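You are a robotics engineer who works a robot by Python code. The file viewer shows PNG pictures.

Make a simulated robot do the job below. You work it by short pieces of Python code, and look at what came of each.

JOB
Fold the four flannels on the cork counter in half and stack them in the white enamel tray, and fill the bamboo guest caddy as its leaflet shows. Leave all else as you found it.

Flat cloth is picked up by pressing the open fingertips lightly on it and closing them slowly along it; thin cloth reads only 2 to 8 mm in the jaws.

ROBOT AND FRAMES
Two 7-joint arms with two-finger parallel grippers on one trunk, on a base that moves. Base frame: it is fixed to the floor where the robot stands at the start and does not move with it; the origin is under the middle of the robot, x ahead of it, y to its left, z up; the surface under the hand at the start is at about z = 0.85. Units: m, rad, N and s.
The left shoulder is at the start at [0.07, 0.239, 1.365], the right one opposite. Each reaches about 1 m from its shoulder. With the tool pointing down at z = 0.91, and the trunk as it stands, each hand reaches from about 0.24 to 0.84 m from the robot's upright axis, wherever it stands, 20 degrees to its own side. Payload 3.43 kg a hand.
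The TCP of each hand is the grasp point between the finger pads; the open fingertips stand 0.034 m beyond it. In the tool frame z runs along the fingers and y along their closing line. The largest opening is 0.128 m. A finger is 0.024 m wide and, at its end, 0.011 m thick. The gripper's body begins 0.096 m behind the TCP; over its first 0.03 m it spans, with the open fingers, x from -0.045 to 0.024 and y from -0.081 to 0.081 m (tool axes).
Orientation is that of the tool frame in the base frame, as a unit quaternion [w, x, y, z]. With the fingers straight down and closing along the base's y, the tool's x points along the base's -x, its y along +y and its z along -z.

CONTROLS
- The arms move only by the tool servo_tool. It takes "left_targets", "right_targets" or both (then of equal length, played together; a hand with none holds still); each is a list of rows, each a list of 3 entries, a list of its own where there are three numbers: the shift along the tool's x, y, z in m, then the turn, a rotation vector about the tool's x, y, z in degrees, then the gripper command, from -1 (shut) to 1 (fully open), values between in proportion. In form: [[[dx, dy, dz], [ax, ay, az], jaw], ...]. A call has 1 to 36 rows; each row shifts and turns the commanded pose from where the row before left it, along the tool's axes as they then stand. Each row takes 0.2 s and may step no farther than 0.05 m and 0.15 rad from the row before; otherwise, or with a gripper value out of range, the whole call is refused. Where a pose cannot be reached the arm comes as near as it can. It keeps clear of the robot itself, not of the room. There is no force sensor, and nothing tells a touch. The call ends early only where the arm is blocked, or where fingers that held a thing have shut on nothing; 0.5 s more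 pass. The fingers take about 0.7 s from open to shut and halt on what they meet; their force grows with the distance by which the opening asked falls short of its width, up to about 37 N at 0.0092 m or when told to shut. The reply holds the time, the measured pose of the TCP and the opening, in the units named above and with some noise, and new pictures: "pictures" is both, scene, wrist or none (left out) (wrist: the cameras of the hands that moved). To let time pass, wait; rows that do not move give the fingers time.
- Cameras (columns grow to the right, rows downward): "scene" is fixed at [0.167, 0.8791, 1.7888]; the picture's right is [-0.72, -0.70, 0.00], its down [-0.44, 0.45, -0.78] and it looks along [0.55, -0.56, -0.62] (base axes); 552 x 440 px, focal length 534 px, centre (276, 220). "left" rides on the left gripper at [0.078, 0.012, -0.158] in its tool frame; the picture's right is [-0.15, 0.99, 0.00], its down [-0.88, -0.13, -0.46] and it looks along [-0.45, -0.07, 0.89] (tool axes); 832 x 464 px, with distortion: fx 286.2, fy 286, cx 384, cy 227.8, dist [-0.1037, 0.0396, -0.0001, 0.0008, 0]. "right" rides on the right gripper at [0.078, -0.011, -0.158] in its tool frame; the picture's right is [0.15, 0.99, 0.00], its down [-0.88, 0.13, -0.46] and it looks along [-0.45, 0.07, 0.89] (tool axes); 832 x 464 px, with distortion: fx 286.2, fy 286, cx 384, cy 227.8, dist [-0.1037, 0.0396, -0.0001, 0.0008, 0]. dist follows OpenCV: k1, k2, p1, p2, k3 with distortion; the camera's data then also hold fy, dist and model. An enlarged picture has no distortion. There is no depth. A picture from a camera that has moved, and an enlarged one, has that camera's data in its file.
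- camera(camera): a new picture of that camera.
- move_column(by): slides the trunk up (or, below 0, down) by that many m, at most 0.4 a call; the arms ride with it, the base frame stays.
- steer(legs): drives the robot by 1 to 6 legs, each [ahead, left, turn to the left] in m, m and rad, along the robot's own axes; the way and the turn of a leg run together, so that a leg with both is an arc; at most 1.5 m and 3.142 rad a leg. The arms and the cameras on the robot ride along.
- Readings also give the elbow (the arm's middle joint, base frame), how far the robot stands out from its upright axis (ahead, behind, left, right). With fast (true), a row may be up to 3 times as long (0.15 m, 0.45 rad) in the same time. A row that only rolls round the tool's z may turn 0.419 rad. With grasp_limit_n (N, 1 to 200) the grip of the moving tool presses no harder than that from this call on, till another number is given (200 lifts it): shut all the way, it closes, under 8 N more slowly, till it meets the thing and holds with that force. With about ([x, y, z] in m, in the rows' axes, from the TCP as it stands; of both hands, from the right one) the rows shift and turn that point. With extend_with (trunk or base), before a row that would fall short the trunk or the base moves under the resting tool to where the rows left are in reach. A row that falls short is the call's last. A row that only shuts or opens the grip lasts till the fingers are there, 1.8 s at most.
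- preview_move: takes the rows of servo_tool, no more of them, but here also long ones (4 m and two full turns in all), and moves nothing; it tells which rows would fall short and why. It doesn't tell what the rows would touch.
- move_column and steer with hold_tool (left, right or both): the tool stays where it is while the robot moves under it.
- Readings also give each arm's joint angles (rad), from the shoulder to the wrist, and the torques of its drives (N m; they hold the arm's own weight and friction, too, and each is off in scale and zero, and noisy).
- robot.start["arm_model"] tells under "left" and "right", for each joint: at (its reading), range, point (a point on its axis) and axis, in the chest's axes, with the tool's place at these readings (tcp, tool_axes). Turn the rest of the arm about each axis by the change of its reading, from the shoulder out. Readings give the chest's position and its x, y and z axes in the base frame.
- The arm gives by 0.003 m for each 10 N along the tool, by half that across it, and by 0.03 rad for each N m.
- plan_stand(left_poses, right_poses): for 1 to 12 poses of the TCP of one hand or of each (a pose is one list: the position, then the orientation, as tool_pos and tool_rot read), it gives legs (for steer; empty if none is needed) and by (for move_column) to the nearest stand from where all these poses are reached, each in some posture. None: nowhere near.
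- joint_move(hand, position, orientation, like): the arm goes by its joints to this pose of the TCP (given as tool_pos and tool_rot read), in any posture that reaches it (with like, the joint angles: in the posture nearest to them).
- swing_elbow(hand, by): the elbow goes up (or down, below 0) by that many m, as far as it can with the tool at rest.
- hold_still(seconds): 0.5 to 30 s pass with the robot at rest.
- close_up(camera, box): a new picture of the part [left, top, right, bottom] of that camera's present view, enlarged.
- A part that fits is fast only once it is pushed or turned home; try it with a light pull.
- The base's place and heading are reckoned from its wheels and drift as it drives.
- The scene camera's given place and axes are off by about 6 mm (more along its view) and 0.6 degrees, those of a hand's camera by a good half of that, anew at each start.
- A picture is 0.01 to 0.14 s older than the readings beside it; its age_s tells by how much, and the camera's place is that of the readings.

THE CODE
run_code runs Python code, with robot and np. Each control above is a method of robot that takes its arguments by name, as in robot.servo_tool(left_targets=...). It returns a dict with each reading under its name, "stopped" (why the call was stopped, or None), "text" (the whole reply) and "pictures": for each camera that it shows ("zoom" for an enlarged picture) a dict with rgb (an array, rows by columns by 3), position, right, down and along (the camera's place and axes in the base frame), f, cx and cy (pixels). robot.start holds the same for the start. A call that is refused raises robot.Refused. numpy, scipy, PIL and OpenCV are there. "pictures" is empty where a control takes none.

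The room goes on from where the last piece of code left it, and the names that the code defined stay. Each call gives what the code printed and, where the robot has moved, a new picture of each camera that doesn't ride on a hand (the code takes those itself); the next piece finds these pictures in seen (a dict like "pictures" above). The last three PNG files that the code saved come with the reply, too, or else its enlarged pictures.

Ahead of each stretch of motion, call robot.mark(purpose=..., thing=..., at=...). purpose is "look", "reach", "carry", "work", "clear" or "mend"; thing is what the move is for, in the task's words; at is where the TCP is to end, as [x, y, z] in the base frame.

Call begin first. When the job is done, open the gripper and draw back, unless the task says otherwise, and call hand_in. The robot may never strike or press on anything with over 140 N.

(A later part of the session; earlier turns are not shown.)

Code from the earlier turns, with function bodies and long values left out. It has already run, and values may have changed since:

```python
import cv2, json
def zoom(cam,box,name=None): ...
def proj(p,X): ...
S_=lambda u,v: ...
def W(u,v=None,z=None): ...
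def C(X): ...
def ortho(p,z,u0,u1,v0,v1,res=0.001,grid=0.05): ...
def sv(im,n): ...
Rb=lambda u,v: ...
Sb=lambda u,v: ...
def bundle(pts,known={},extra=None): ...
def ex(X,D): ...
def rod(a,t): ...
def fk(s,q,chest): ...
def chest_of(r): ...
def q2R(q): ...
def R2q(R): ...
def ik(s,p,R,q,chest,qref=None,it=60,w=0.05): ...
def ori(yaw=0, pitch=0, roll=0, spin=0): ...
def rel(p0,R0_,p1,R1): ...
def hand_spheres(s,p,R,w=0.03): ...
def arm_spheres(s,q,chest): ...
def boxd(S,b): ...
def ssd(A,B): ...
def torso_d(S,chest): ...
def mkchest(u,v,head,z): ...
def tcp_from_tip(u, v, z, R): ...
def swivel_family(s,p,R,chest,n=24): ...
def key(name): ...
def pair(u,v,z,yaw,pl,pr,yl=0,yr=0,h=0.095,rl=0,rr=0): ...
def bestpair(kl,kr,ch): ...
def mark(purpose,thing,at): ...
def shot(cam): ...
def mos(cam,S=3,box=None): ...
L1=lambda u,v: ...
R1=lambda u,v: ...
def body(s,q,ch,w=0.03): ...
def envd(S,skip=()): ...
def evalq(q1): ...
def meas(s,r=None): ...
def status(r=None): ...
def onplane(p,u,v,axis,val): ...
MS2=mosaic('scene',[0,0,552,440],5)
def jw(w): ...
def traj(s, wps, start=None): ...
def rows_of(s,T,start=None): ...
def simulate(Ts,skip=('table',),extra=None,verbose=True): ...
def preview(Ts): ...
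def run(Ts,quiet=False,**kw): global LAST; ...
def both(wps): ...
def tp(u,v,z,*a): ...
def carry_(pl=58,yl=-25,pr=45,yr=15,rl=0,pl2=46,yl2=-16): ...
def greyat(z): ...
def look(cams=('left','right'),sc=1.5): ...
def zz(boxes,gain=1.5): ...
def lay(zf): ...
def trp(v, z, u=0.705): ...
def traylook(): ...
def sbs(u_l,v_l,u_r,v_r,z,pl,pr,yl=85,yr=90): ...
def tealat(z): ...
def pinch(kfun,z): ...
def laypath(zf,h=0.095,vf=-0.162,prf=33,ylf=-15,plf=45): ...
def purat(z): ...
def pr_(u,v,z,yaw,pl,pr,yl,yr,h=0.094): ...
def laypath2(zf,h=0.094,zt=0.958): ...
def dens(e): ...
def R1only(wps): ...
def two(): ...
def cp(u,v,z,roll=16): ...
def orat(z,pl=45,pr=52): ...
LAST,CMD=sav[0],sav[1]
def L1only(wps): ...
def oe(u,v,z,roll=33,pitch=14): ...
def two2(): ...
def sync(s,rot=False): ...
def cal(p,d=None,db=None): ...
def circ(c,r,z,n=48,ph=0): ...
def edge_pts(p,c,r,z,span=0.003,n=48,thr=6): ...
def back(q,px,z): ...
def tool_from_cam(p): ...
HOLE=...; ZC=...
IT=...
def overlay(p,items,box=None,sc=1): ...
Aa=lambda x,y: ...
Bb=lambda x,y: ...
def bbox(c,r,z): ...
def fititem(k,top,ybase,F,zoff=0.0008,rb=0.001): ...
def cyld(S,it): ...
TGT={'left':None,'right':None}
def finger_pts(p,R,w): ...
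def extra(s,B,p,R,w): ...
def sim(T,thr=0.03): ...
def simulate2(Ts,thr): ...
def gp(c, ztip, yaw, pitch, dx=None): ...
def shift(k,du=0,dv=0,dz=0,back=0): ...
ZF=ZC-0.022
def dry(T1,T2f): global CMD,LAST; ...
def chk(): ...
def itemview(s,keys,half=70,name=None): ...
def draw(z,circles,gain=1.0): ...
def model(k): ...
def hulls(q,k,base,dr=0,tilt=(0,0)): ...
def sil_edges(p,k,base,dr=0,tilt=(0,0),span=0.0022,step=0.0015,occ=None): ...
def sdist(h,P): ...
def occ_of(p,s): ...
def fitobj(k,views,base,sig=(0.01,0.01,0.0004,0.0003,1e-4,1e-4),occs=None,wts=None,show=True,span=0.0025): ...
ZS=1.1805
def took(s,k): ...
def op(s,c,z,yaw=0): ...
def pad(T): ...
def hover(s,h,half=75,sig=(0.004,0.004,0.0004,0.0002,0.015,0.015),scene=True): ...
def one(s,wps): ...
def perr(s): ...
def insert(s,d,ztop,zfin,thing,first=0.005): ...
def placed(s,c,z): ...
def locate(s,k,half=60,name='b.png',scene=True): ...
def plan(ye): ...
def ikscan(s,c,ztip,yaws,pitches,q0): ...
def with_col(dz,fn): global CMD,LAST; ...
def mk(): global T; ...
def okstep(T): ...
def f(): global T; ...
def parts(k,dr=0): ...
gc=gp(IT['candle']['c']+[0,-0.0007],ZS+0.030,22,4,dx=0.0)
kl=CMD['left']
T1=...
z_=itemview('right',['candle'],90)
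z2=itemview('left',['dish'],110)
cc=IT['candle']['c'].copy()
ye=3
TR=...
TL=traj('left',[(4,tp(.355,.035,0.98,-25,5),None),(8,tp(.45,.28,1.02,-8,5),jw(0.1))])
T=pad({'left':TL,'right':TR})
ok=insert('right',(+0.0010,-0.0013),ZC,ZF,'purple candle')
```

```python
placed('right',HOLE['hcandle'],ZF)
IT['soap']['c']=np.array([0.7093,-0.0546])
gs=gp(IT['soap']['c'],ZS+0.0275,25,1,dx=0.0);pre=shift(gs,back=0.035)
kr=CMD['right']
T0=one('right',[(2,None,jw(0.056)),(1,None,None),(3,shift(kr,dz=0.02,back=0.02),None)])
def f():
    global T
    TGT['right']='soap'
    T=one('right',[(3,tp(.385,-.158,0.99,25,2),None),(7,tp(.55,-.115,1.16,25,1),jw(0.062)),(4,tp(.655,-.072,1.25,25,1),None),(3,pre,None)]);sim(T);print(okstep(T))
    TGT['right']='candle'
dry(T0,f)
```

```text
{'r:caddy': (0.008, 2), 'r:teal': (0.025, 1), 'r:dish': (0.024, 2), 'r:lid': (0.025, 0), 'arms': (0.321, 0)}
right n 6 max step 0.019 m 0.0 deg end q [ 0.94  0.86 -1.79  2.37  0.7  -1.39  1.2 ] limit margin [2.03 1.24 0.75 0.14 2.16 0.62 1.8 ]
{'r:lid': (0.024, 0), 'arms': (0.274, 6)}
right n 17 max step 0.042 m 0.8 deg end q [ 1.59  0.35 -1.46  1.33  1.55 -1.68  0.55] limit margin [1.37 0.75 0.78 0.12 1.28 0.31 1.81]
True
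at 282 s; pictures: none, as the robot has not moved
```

```python
mark('clear','purple candle',T0['right'][-1][0]);run(T0,quiet=True)
zc=itemview('right',['candle'],110);sv(zc['rgb'],'a.png')
TGT['right']='soap'
mark('reach','pink soap',gs[0]);run(T)
ZSO=itemview('right',['soap'],70)
q=cal(MS2);c=proj(q,W(*IT['soap']['c'],ZS+0.02))[0]
x,ims=fitobj('soap',[ZSO,MS2],[*IT['soap']['c'],ZS],sig=(0.01,0.01,0.0003,0.001,1e-4,1e-4),occs=[occ_of(ZSO,'right'),None],span=0.003)
crop=cv2.resize(ims[1][int(c[1])-92:int(c[1])+92,int(c[0])-100:int(c[0])+100],(501,461),interpolation=cv2.INTER_CUBIC)
sv(np.hstack([ims[0][:461],crop[:ims[0].shape[0]]]),'b.png')
```

```text
t 288.3 stopped None chest z 1.46
left [0.4465 0.2809 1.0558] err mm [-0.6  0.5  0.9] deg [-0.2 -0.  -0. ] w 0.1004 q [1.066, 0.932, -1.525, 2.332, 1.018, -1.489, 1.271] elb [0.34 0.61 1.33]
right [ 0.7184 -0.0483  1.2782] err mm [-0.6  1.7  1. ] deg [-0.1  0.  -0. ] w 0.0619 q [1.595, 0.363, -1.452, 1.367, 1.553, -1.686, 0.569] elb [ 0.5  -0.32  1.47]
soap fit [ 0.7088 -0.0527  1.1805] dr -0.0002 tilt deg [ 0. -0.] n [97, 77] med mm 0.11
at 288 s; pictures: scene, a.png, b.png
```

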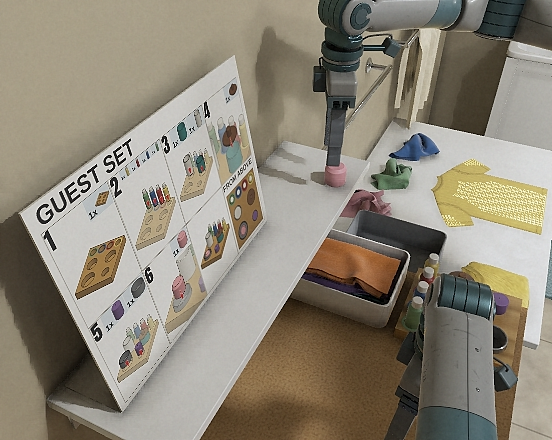

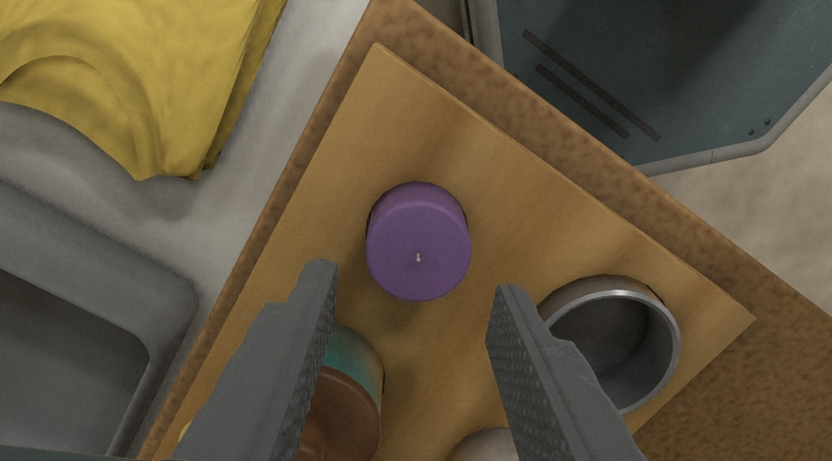

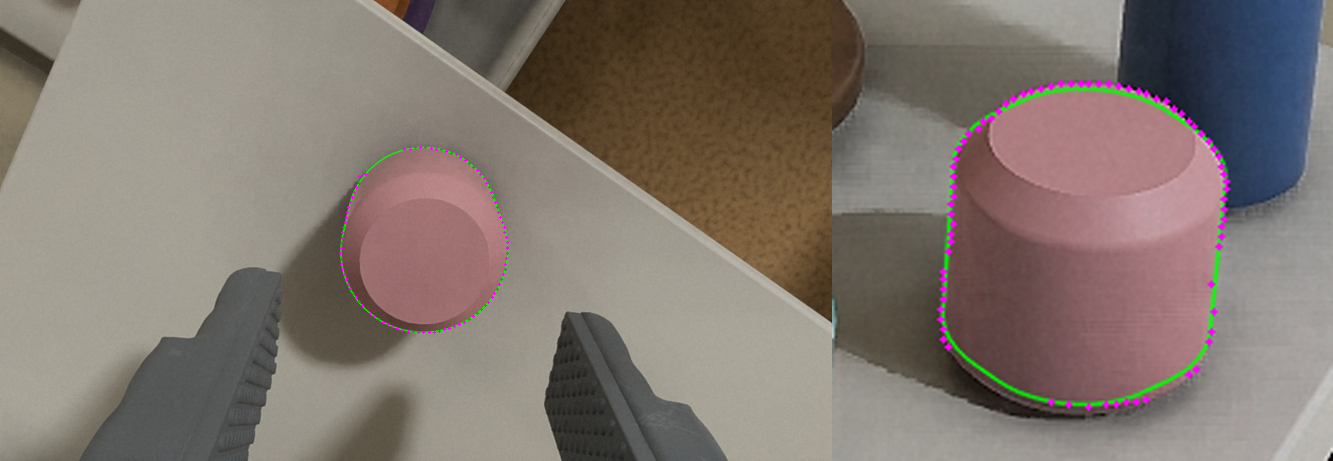

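```python
x1,_=fitobj('soap',[ZSO],[*IT['soap']['c'],ZS],sig=(0.01,0.01,0.0003,0.0005,1e-4,1e-4),occs=[occ_of(ZSO,'right')],span=0.003)
IT['soap']['c']=(x[:2]+x1[:2])/2;IT['soap']['r']=0.021
gs=gp(IT['soap']['c']+[0.0005,-0.0013],ZS+0.0257,25,1,dx=0.0)
T=one('right',[(5,gs,jw(0.056))]);sim(T)
mark('reach','pink soap',gs[0]);run(T,quiet=True)
run(one('right',[(1,None,-1)]),grasp_limit_n=10)
took('right','soap')
z_=itemview('right',['soap'],70);sv(z_['rgb'],'b.png')
cs=IT['soap']['c'].copy();ye=18;ZR=ZF+0.0366
T=one('right',[(2,op('right',cs+[-0.002,0],1.203,0),None),(3,op('right',(0.625,-0.055),1.203,2),None),(10,op('right',(0.42,-0.062),0.995,ye*0.85),None),
    (4,op('right',HOLE['hdish']+[0.007,0.0],0.945,ye),None),(3,op('right',HOLE['hdish'],ZR+0.005,ye),None)]);sim(T,0.04);print(okstep(T))
```

```text
soap fit [ 0.7089 -0.0527  1.1805] dr -0.0002 tilt deg [-0. -0.] n [97] med mm 0.07
{'r:shelf': (0.024, 4), 'arms': (0.319, 4)}
right n 5 max step 0.011 m 0.0 deg end q [ 1.54  0.36 -1.47  1.35  1.52 -1.64  0.56] limit margin [1.38 0.76 1.09 1.16 1.32 0.33 2.45]
t 291.7 stopped None chest z 1.4599
left [0.4464 0.2807 1.0559] err mm [-0.7  0.3  1. ] deg [-0.2 -0.  -0. ] w 0.1004 q [1.066, 0.932, -1.525, 2.332, 1.018, -1.489, 1.271] elb [0.34 0.61 1.33]
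right [ 0.7195 -0.0485  1.2411] err mm [-0.2  0.7  0.7] deg [ 0.1  0.4 -0. ] w 0.0403 q [1.548, 0.365, -1.473, 1.367, 1.524, -1.639, 0.564] elb [ 0.5  -0.32  1.45]
off [0.0122 0.0005 0.0605]
{'r:shelf': (0.036, 0), 'r:white': (0.021, 21), 'r:dish': (0.031, 21), 'r:obj-white': (0.023, 16), 'r:obj-dish': (0.005, 21), 'r:obj-shelf': (0.009, 0), 'arms': (0.191, 13)}
right n 22 max step 0.034 m 1.6 deg end q [ 1.01  0.54 -1.86  2.27  0.83 -1.47  1.09] limit margin [1.39 0.76 0.71 0.17 1.29 0.33 1.88]
True
at 292 s; pictures: scene, b.png
```

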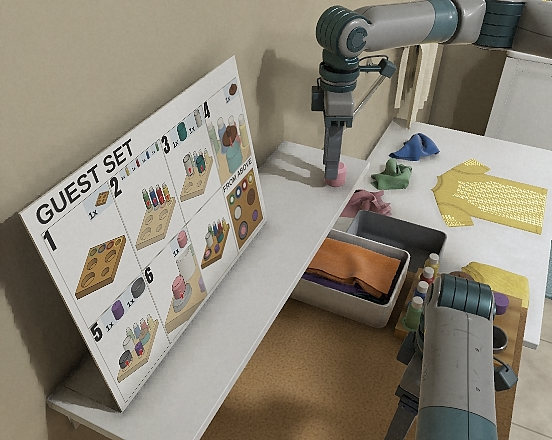

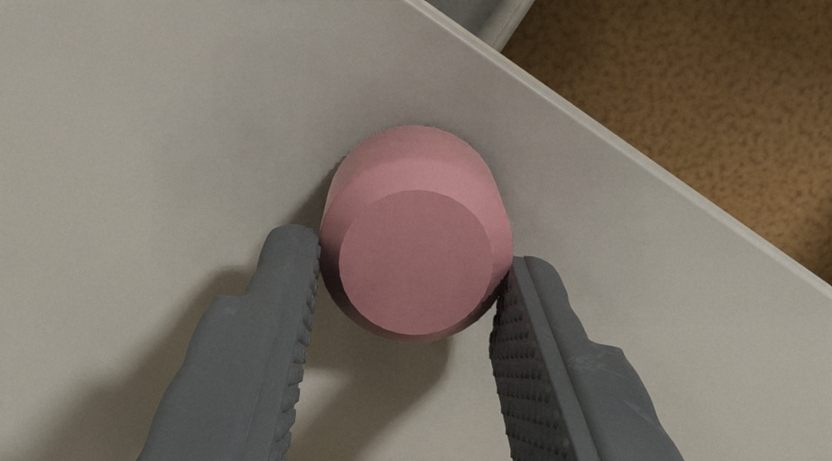

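```python
hd=HOLE['hdish']+[0.0007,-0.0012]
T=one('right',[(2,op('right',cs+[-0.002,0],1.203,0),None),(3,op('right',(0.625,-0.055),1.203,2),None),(9,op('right',(0.42,-0.062),0.995,ye*0.85),None),
    (4,op('right',hd+[0.007,0.0],0.945,ye),None),(3,op('right',hd,ZR+0.005,ye),None),(4,op('right',hd,ZF+0.0105,ye),None)]);sim(T,0.03);assert okstep(T)
mark('carry','pink soap',T['right'][-1][0]);run(T)
p,R=meas('right');print('soap base above dish base',(p+R@IT['soap']['off'])[2]-ZF)
b=C(p+R@IT['soap']['off']);IT['soap']['c']=b[:2];IT['soap']['z']=b[2]
z_=itemview('right',['soap'],80);sv(z_['rgb'],'b.png')
```

```text
{'r:caddy': (0.014, 24), 'r:white': (0.021, 20), 'r:dish': (0.0, 24), 'r:obj-white': (0.023, 15), 'r:obj-dish': (-0.015, 22), 'r:obj-shelf': (0.009, 0), 'arms': (0.191, 12)}
right n 25 max step 0.039 m 1.8 deg end q [ 0.97  0.53 -1.88  2.2   0.78 -1.42  1.06] limit margin [1.39 0.76 0.68 0.17 1.29 0.33 1.89]
t 297.3 stopped None chest z 1.4592
left [0.4463 0.2805 1.0559] err mm [-0.7  0.1  1. ] deg [-0.1 -0.   0. ] w 0.1004 q [1.068, 0.93, -1.524, 2.328, 1.021, -1.489, 1.269] elb [0.34 0.61 1.32]
right [ 0.3496 -0.0576  0.9306] err mm [-0.8  0.3  0.9] deg [0.1 0.2 0. ] w 0.0403 q [0.97, 0.541, -1.876, 2.211, 0.775, -1.428, 1.063] elb [ 0.4  -0.39  1.24]
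soap base above dish base 0.011460781187526026
at 297 s; pictures: scene, b.png
```

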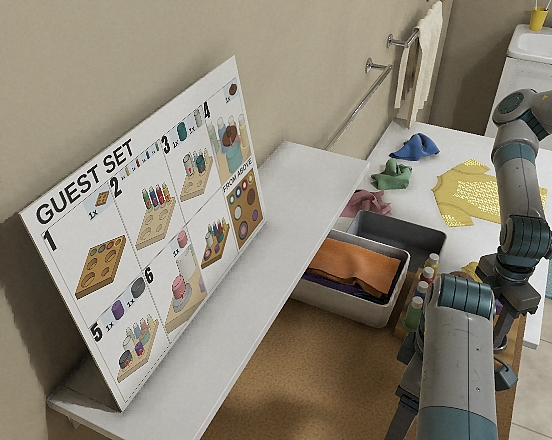

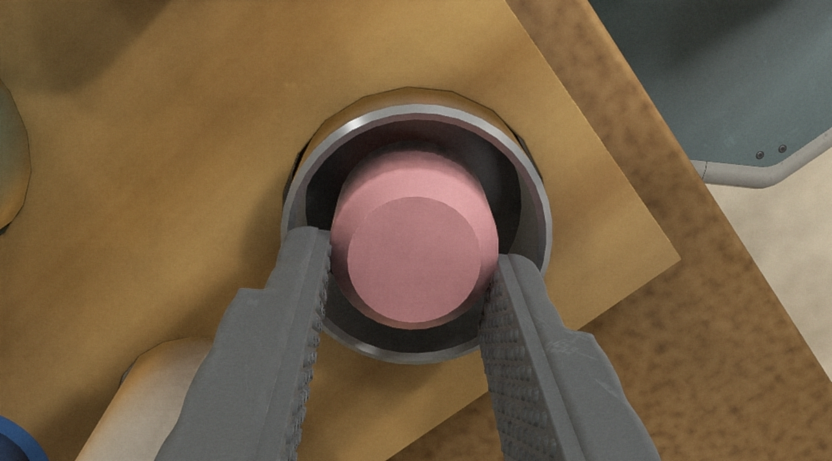

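```python
placed('right',HOLE['hdish'],ZF+0.006)
kr=CMD['right']
T=one('right',[(2,None,jw(0.046)),(2,None,jw(0.056)),(3,shift(kr,dz=0.05),None),(4,tp(.385,-.13,1.0,42,6),jw(0.08)),(6,tp(.47,-.27,1.05,40,18),jw(0.1))])
sim(T,0.03);print(okstep(T))
```

```text
{'r:caddy': (0.014, 0), 'r:white': (0.02, 4), 'r:dish': (0.0, 0), 'arms': (0.223, 4)}
right n 17 max step 0.038 m 2.7 deg end q [ 1.27  1.29 -1.74  2.33  1.04 -1.02  0.47] limit margin [1.69 0.94 0.69 0.06 1.82 0.5  1.9 ]
True
at 297 s; pictures: none, as the robot has not moved
```

```python
mark('clear','pink soap',T['right'][-1][0]);run(T)
o=look(('right','left'),1.5)
zs_=zoom('scene',[290,200,552,409]);sv(zs_['rgb'],'s.png')
```

```text
t 302.1 stopped None chest z 1.4596
left [0.4464 0.2793 1.0562] err mm [-0.7 -1.1  1.3] deg [-0.1 -0.   0. ] w 0.1004 q [1.068, 0.93, -1.524, 2.327, 1.021, -1.489, 1.267] elb [0.34 0.61 1.32]
right [ 0.461  -0.2766  1.087 ] err mm [-1.   0.2  1. ] deg [0.2 0.2 0.1] w 0.0997 q [1.267, 1.295, -1.728, 2.34, 1.047, -1.026, 0.463] elb [ 0.23 -0.6   1.41]
at 302 s; pictures: scene, r.png, l.png, s.png
```

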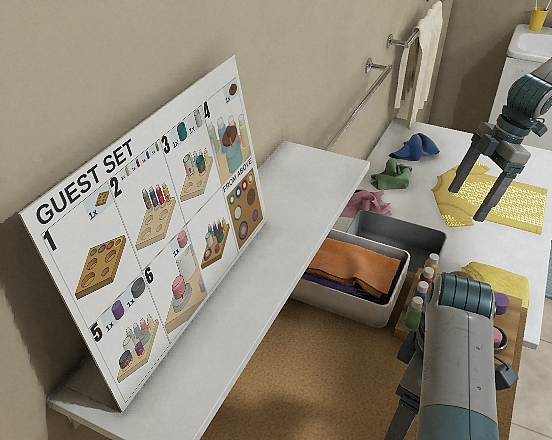

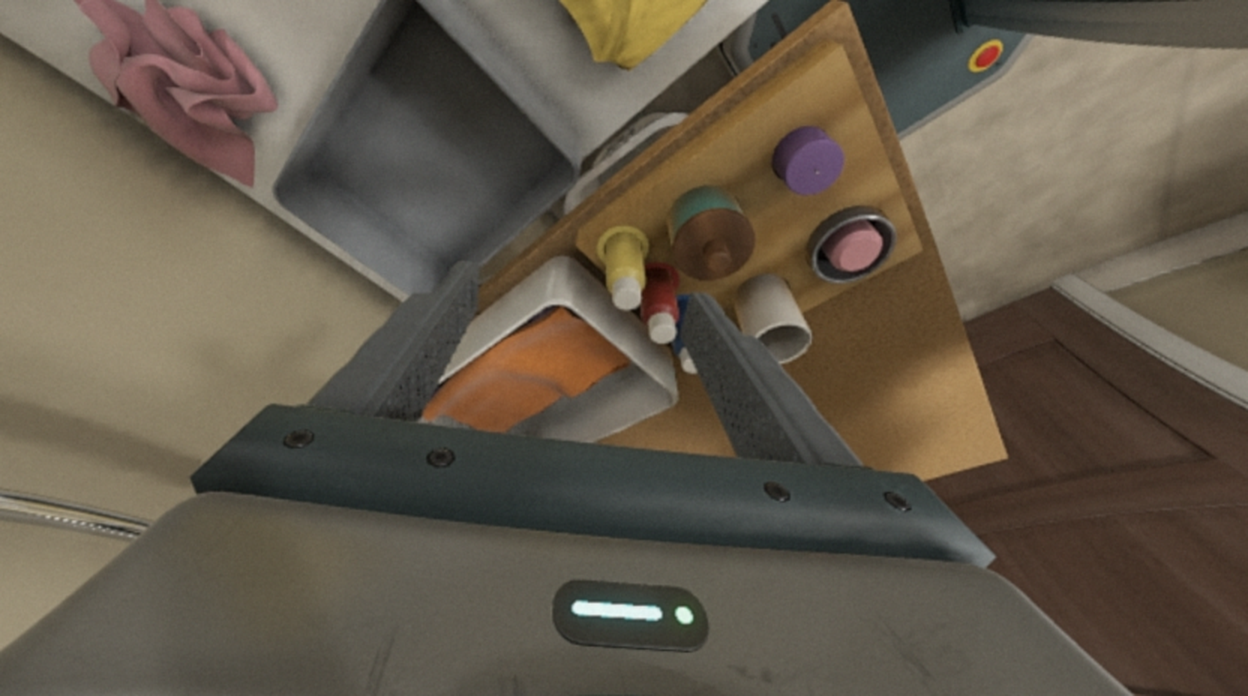

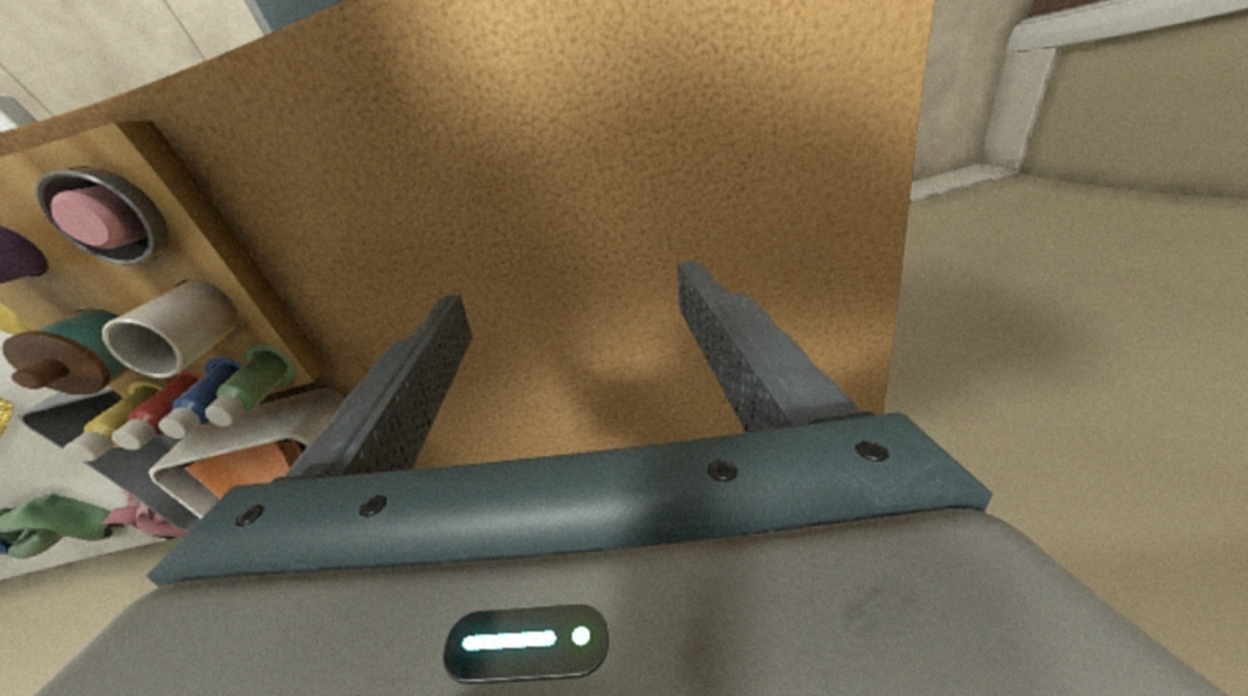

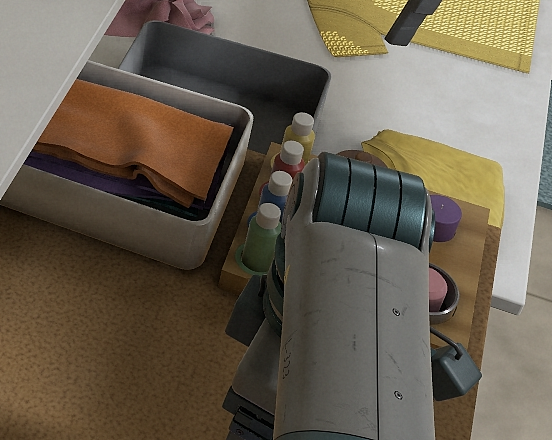

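```python
a=zoom('right',[350,40,660,260]);sv(a['rgb'],'a.png')
b1=zoom('scene',[295,225,415,321]);b2=zoom('scene',[190,120,290,270])
H=max(b1['rgb'].shape[0],b2['rgb'].shape[0])
sv(cv2.resize(np.hstack([np.pad(i['rgb'],((0,H-i['rgb'].shape[0]),(0,0),(0,0))) for i in(b1,b2)]),None,fx=1.7,fy=1.7,interpolation=cv2.INTER_CUBIC),'b.png')
c_=zoom('right',[265,160,470,300]);sv(c_['rgb'],'c.png')
```

```text
at 302 s; pictures: a.png, b.png, c.png
```

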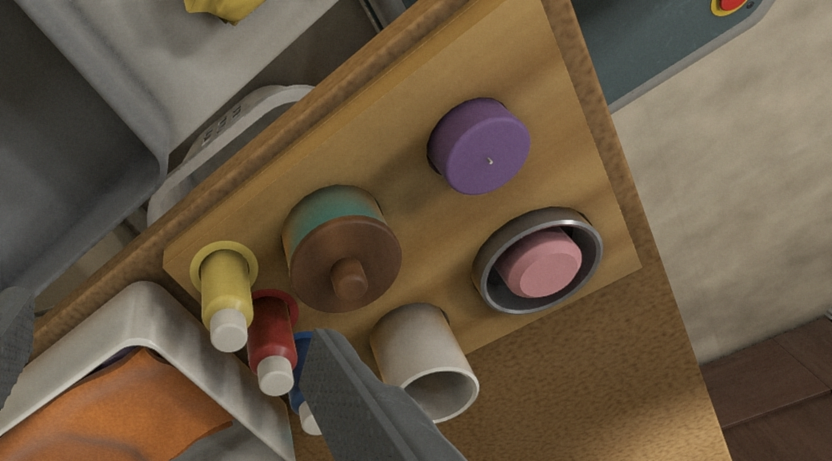

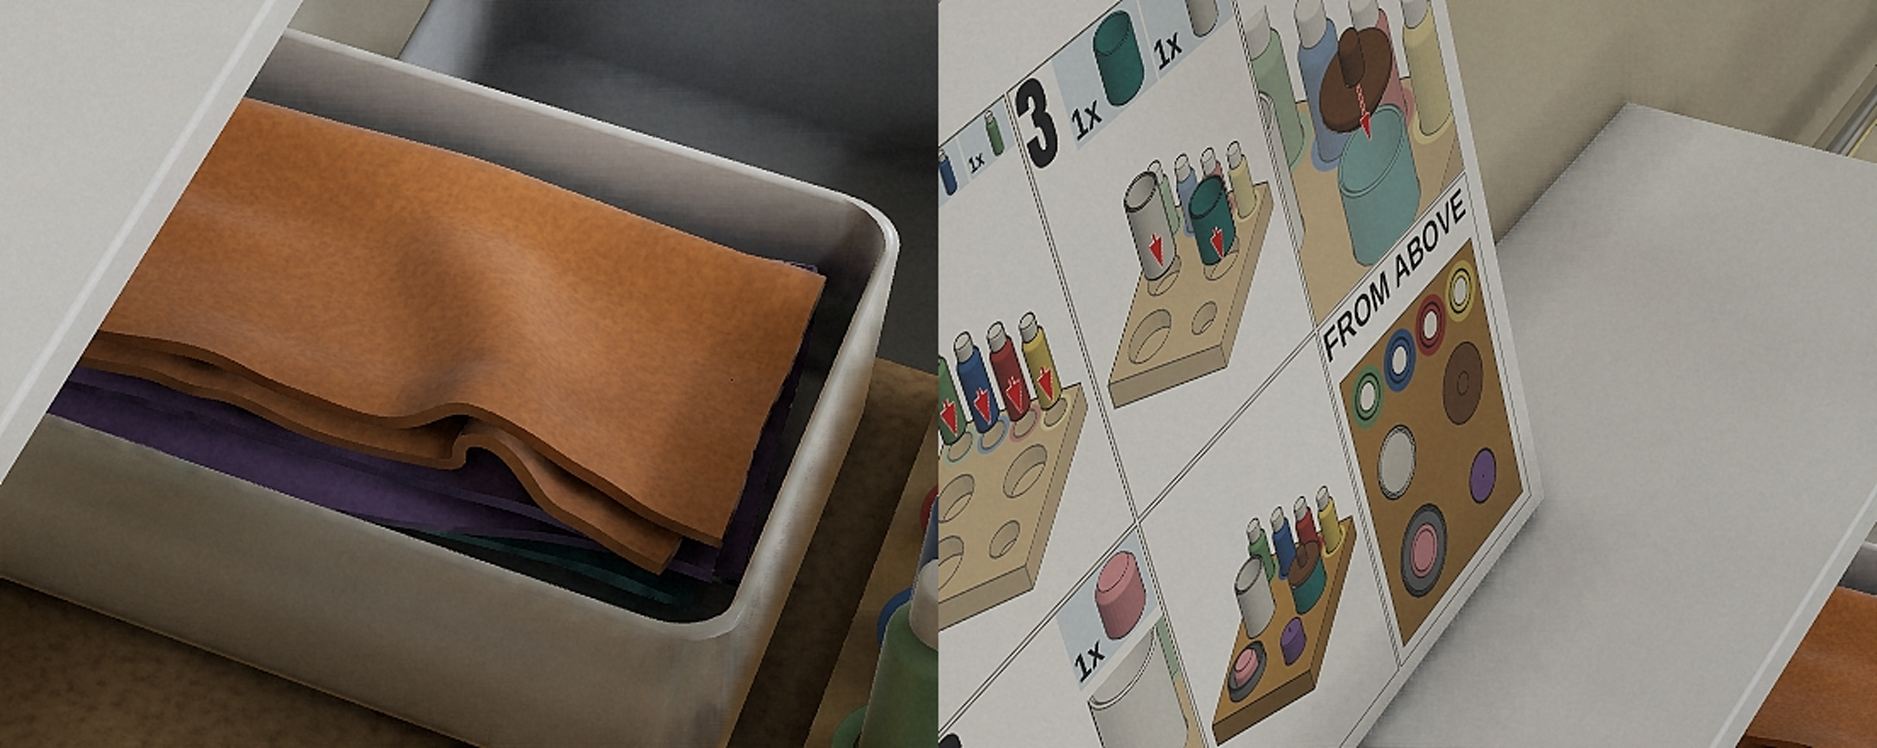

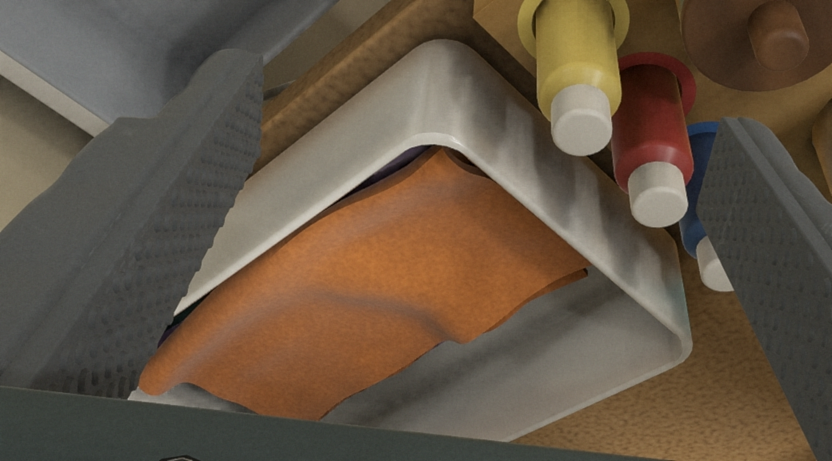

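```python
b1['cam']='scene';c_['cam']='right'
q1=cal(b1);q2=cal(c_)
for n,px,z in(('upper near-left',(725,540),0.895),('lower near-left',(668,565),0.889),('near-right',(825,275),0.895),('trough',(400,418),0.897),('edge',(150,335),0.9),('fold',(250,100),0.9)):
    print(n,np.round(back(q1,np.array([px])/1.7,z)[0],3))
def tri2(pa,pb):
    A=[];
    for q,p in((q1,np.array([pa])/1.7),(q2,np.array([pb],float))):
        a=back(q,p,0.85)[0];b=back(q,p,0.95)[0];A.append((a,(b-a)/np.linalg.norm(b-a)))
    M=sum(np.eye(3)-np.outer(d,d) for a,d in A);v=sum((np.eye(3)-np.outer(d,d))@a for a,d in A);X=np.linalg.solve(M,v)
    return np.round(X,3),round(float(np.linalg.norm(np.cross(X-A[0][0],A[0][1]))),4)
print('upper corner',tri2((725,538),(586,270)));print('crest',tri2((466,404),(447,341)));print('near right',tri2((825,275),(440,146)))
```

```text
upper near-left [ 0.569 -0.083  0.895]
lower near-left [ 0.582 -0.072  0.889]
near-right [ 0.574 -0.206  0.895]
trough [ 0.67  -0.086  0.897]
edge [ 0.75  -0.083  0.9  ]
fold [ 0.764 -0.199  0.9  ]
upper corner (array([ 0.572, -0.081,  0.9  ]), 0.0039)
crest (array([ 0.656, -0.092,  0.909]), 0.0049)
near right (array([ 0.572, -0.192,  0.908]), 0.0001)
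at 302 s; pictures: none, as the robot has not moved
```

```python
status()
now=robot.camera(camera='scene')['pictures']['scene']['rgb'];st=robot.start['pictures']['scene']['rgb']
sv(cv2.resize(np.hstack([st,now]),None,fx=1.6,fy=1.6,interpolation=cv2.INTER_CUBIC),'a.png')
l_=zoom('left',[0,60,300,340]);sv(l_['rgb'],'b.png')
```

```text
t 302.1 stopped None chest z 1.4596
left [0.4464 0.2793 1.0562] err mm [-0.7 -1.1  1.3] deg [-0.1 -0.   0. ] w 0.1004 q [1.068, 0.93, -1.524, 2.327, 1.021, -1.489, 1.267] elb [0.34 0.61 1.32]
right [ 0.461  -0.2766  1.087 ] err mm [-1.   0.2  1. ] deg [0.2 0.2 0.1] w 0.0997 q [1.267, 1.295, -1.728, 2.34, 1.047, -1.026, 0.463] elb [ 0.23 -0.6   1.41]
at 302 s; pictures: a.png, b.png
```

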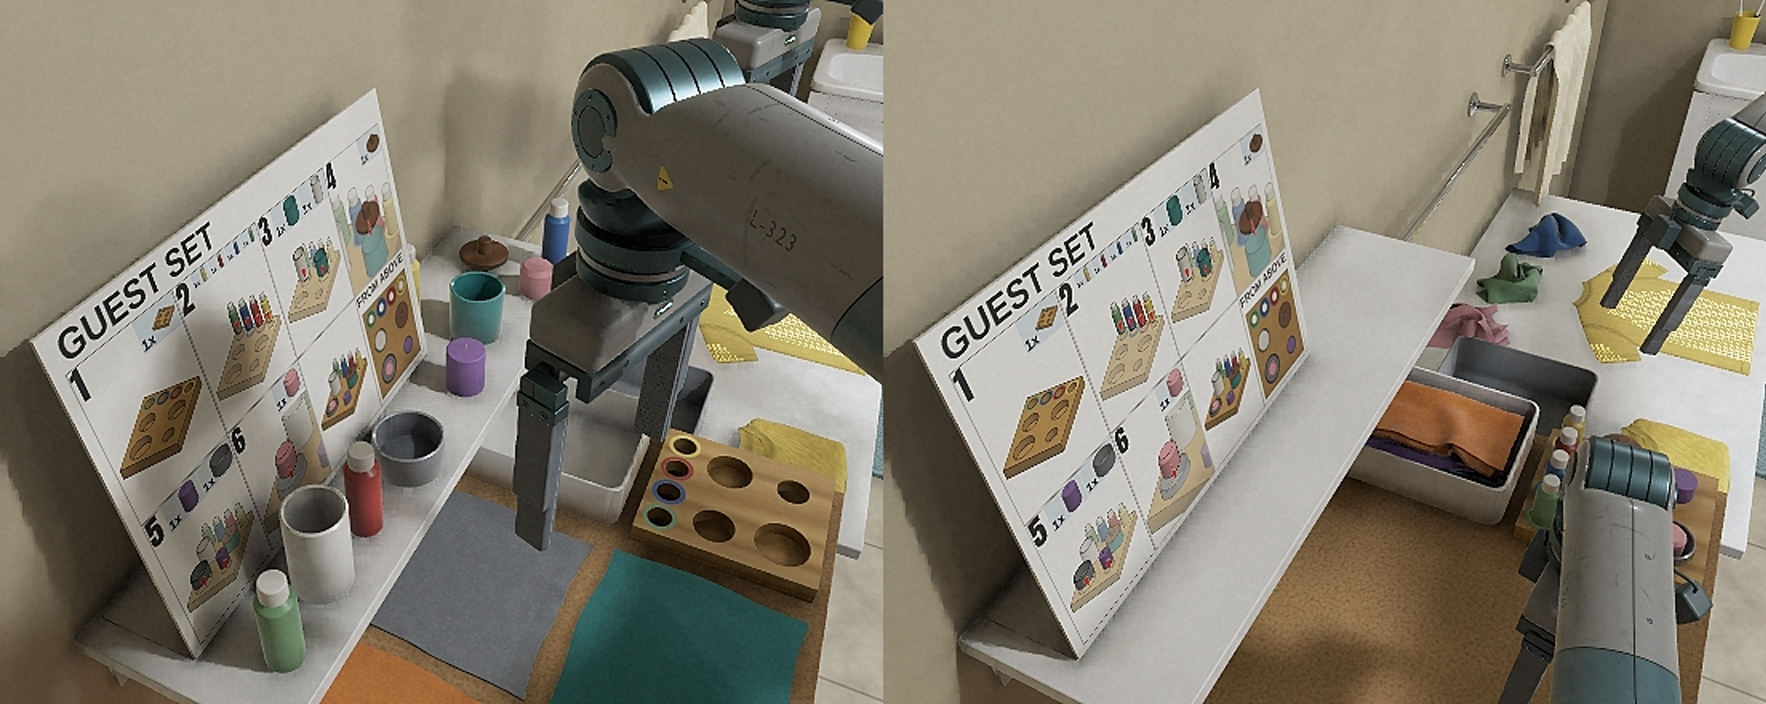

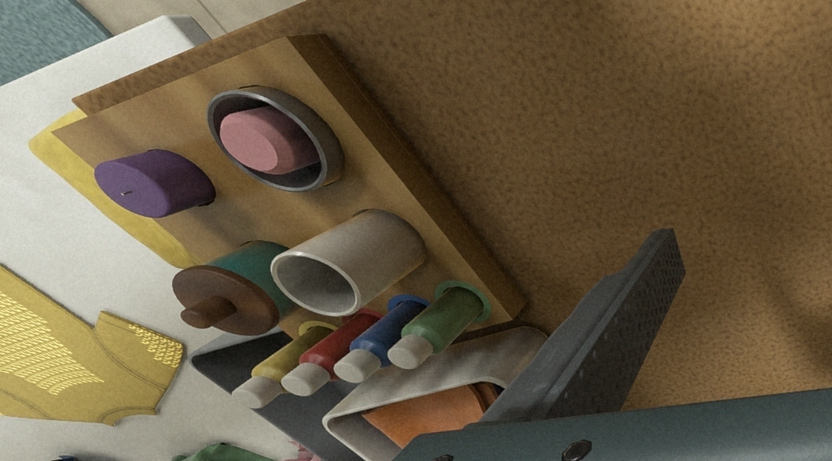

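Request:
hand_in()

```text
Handed in.
```

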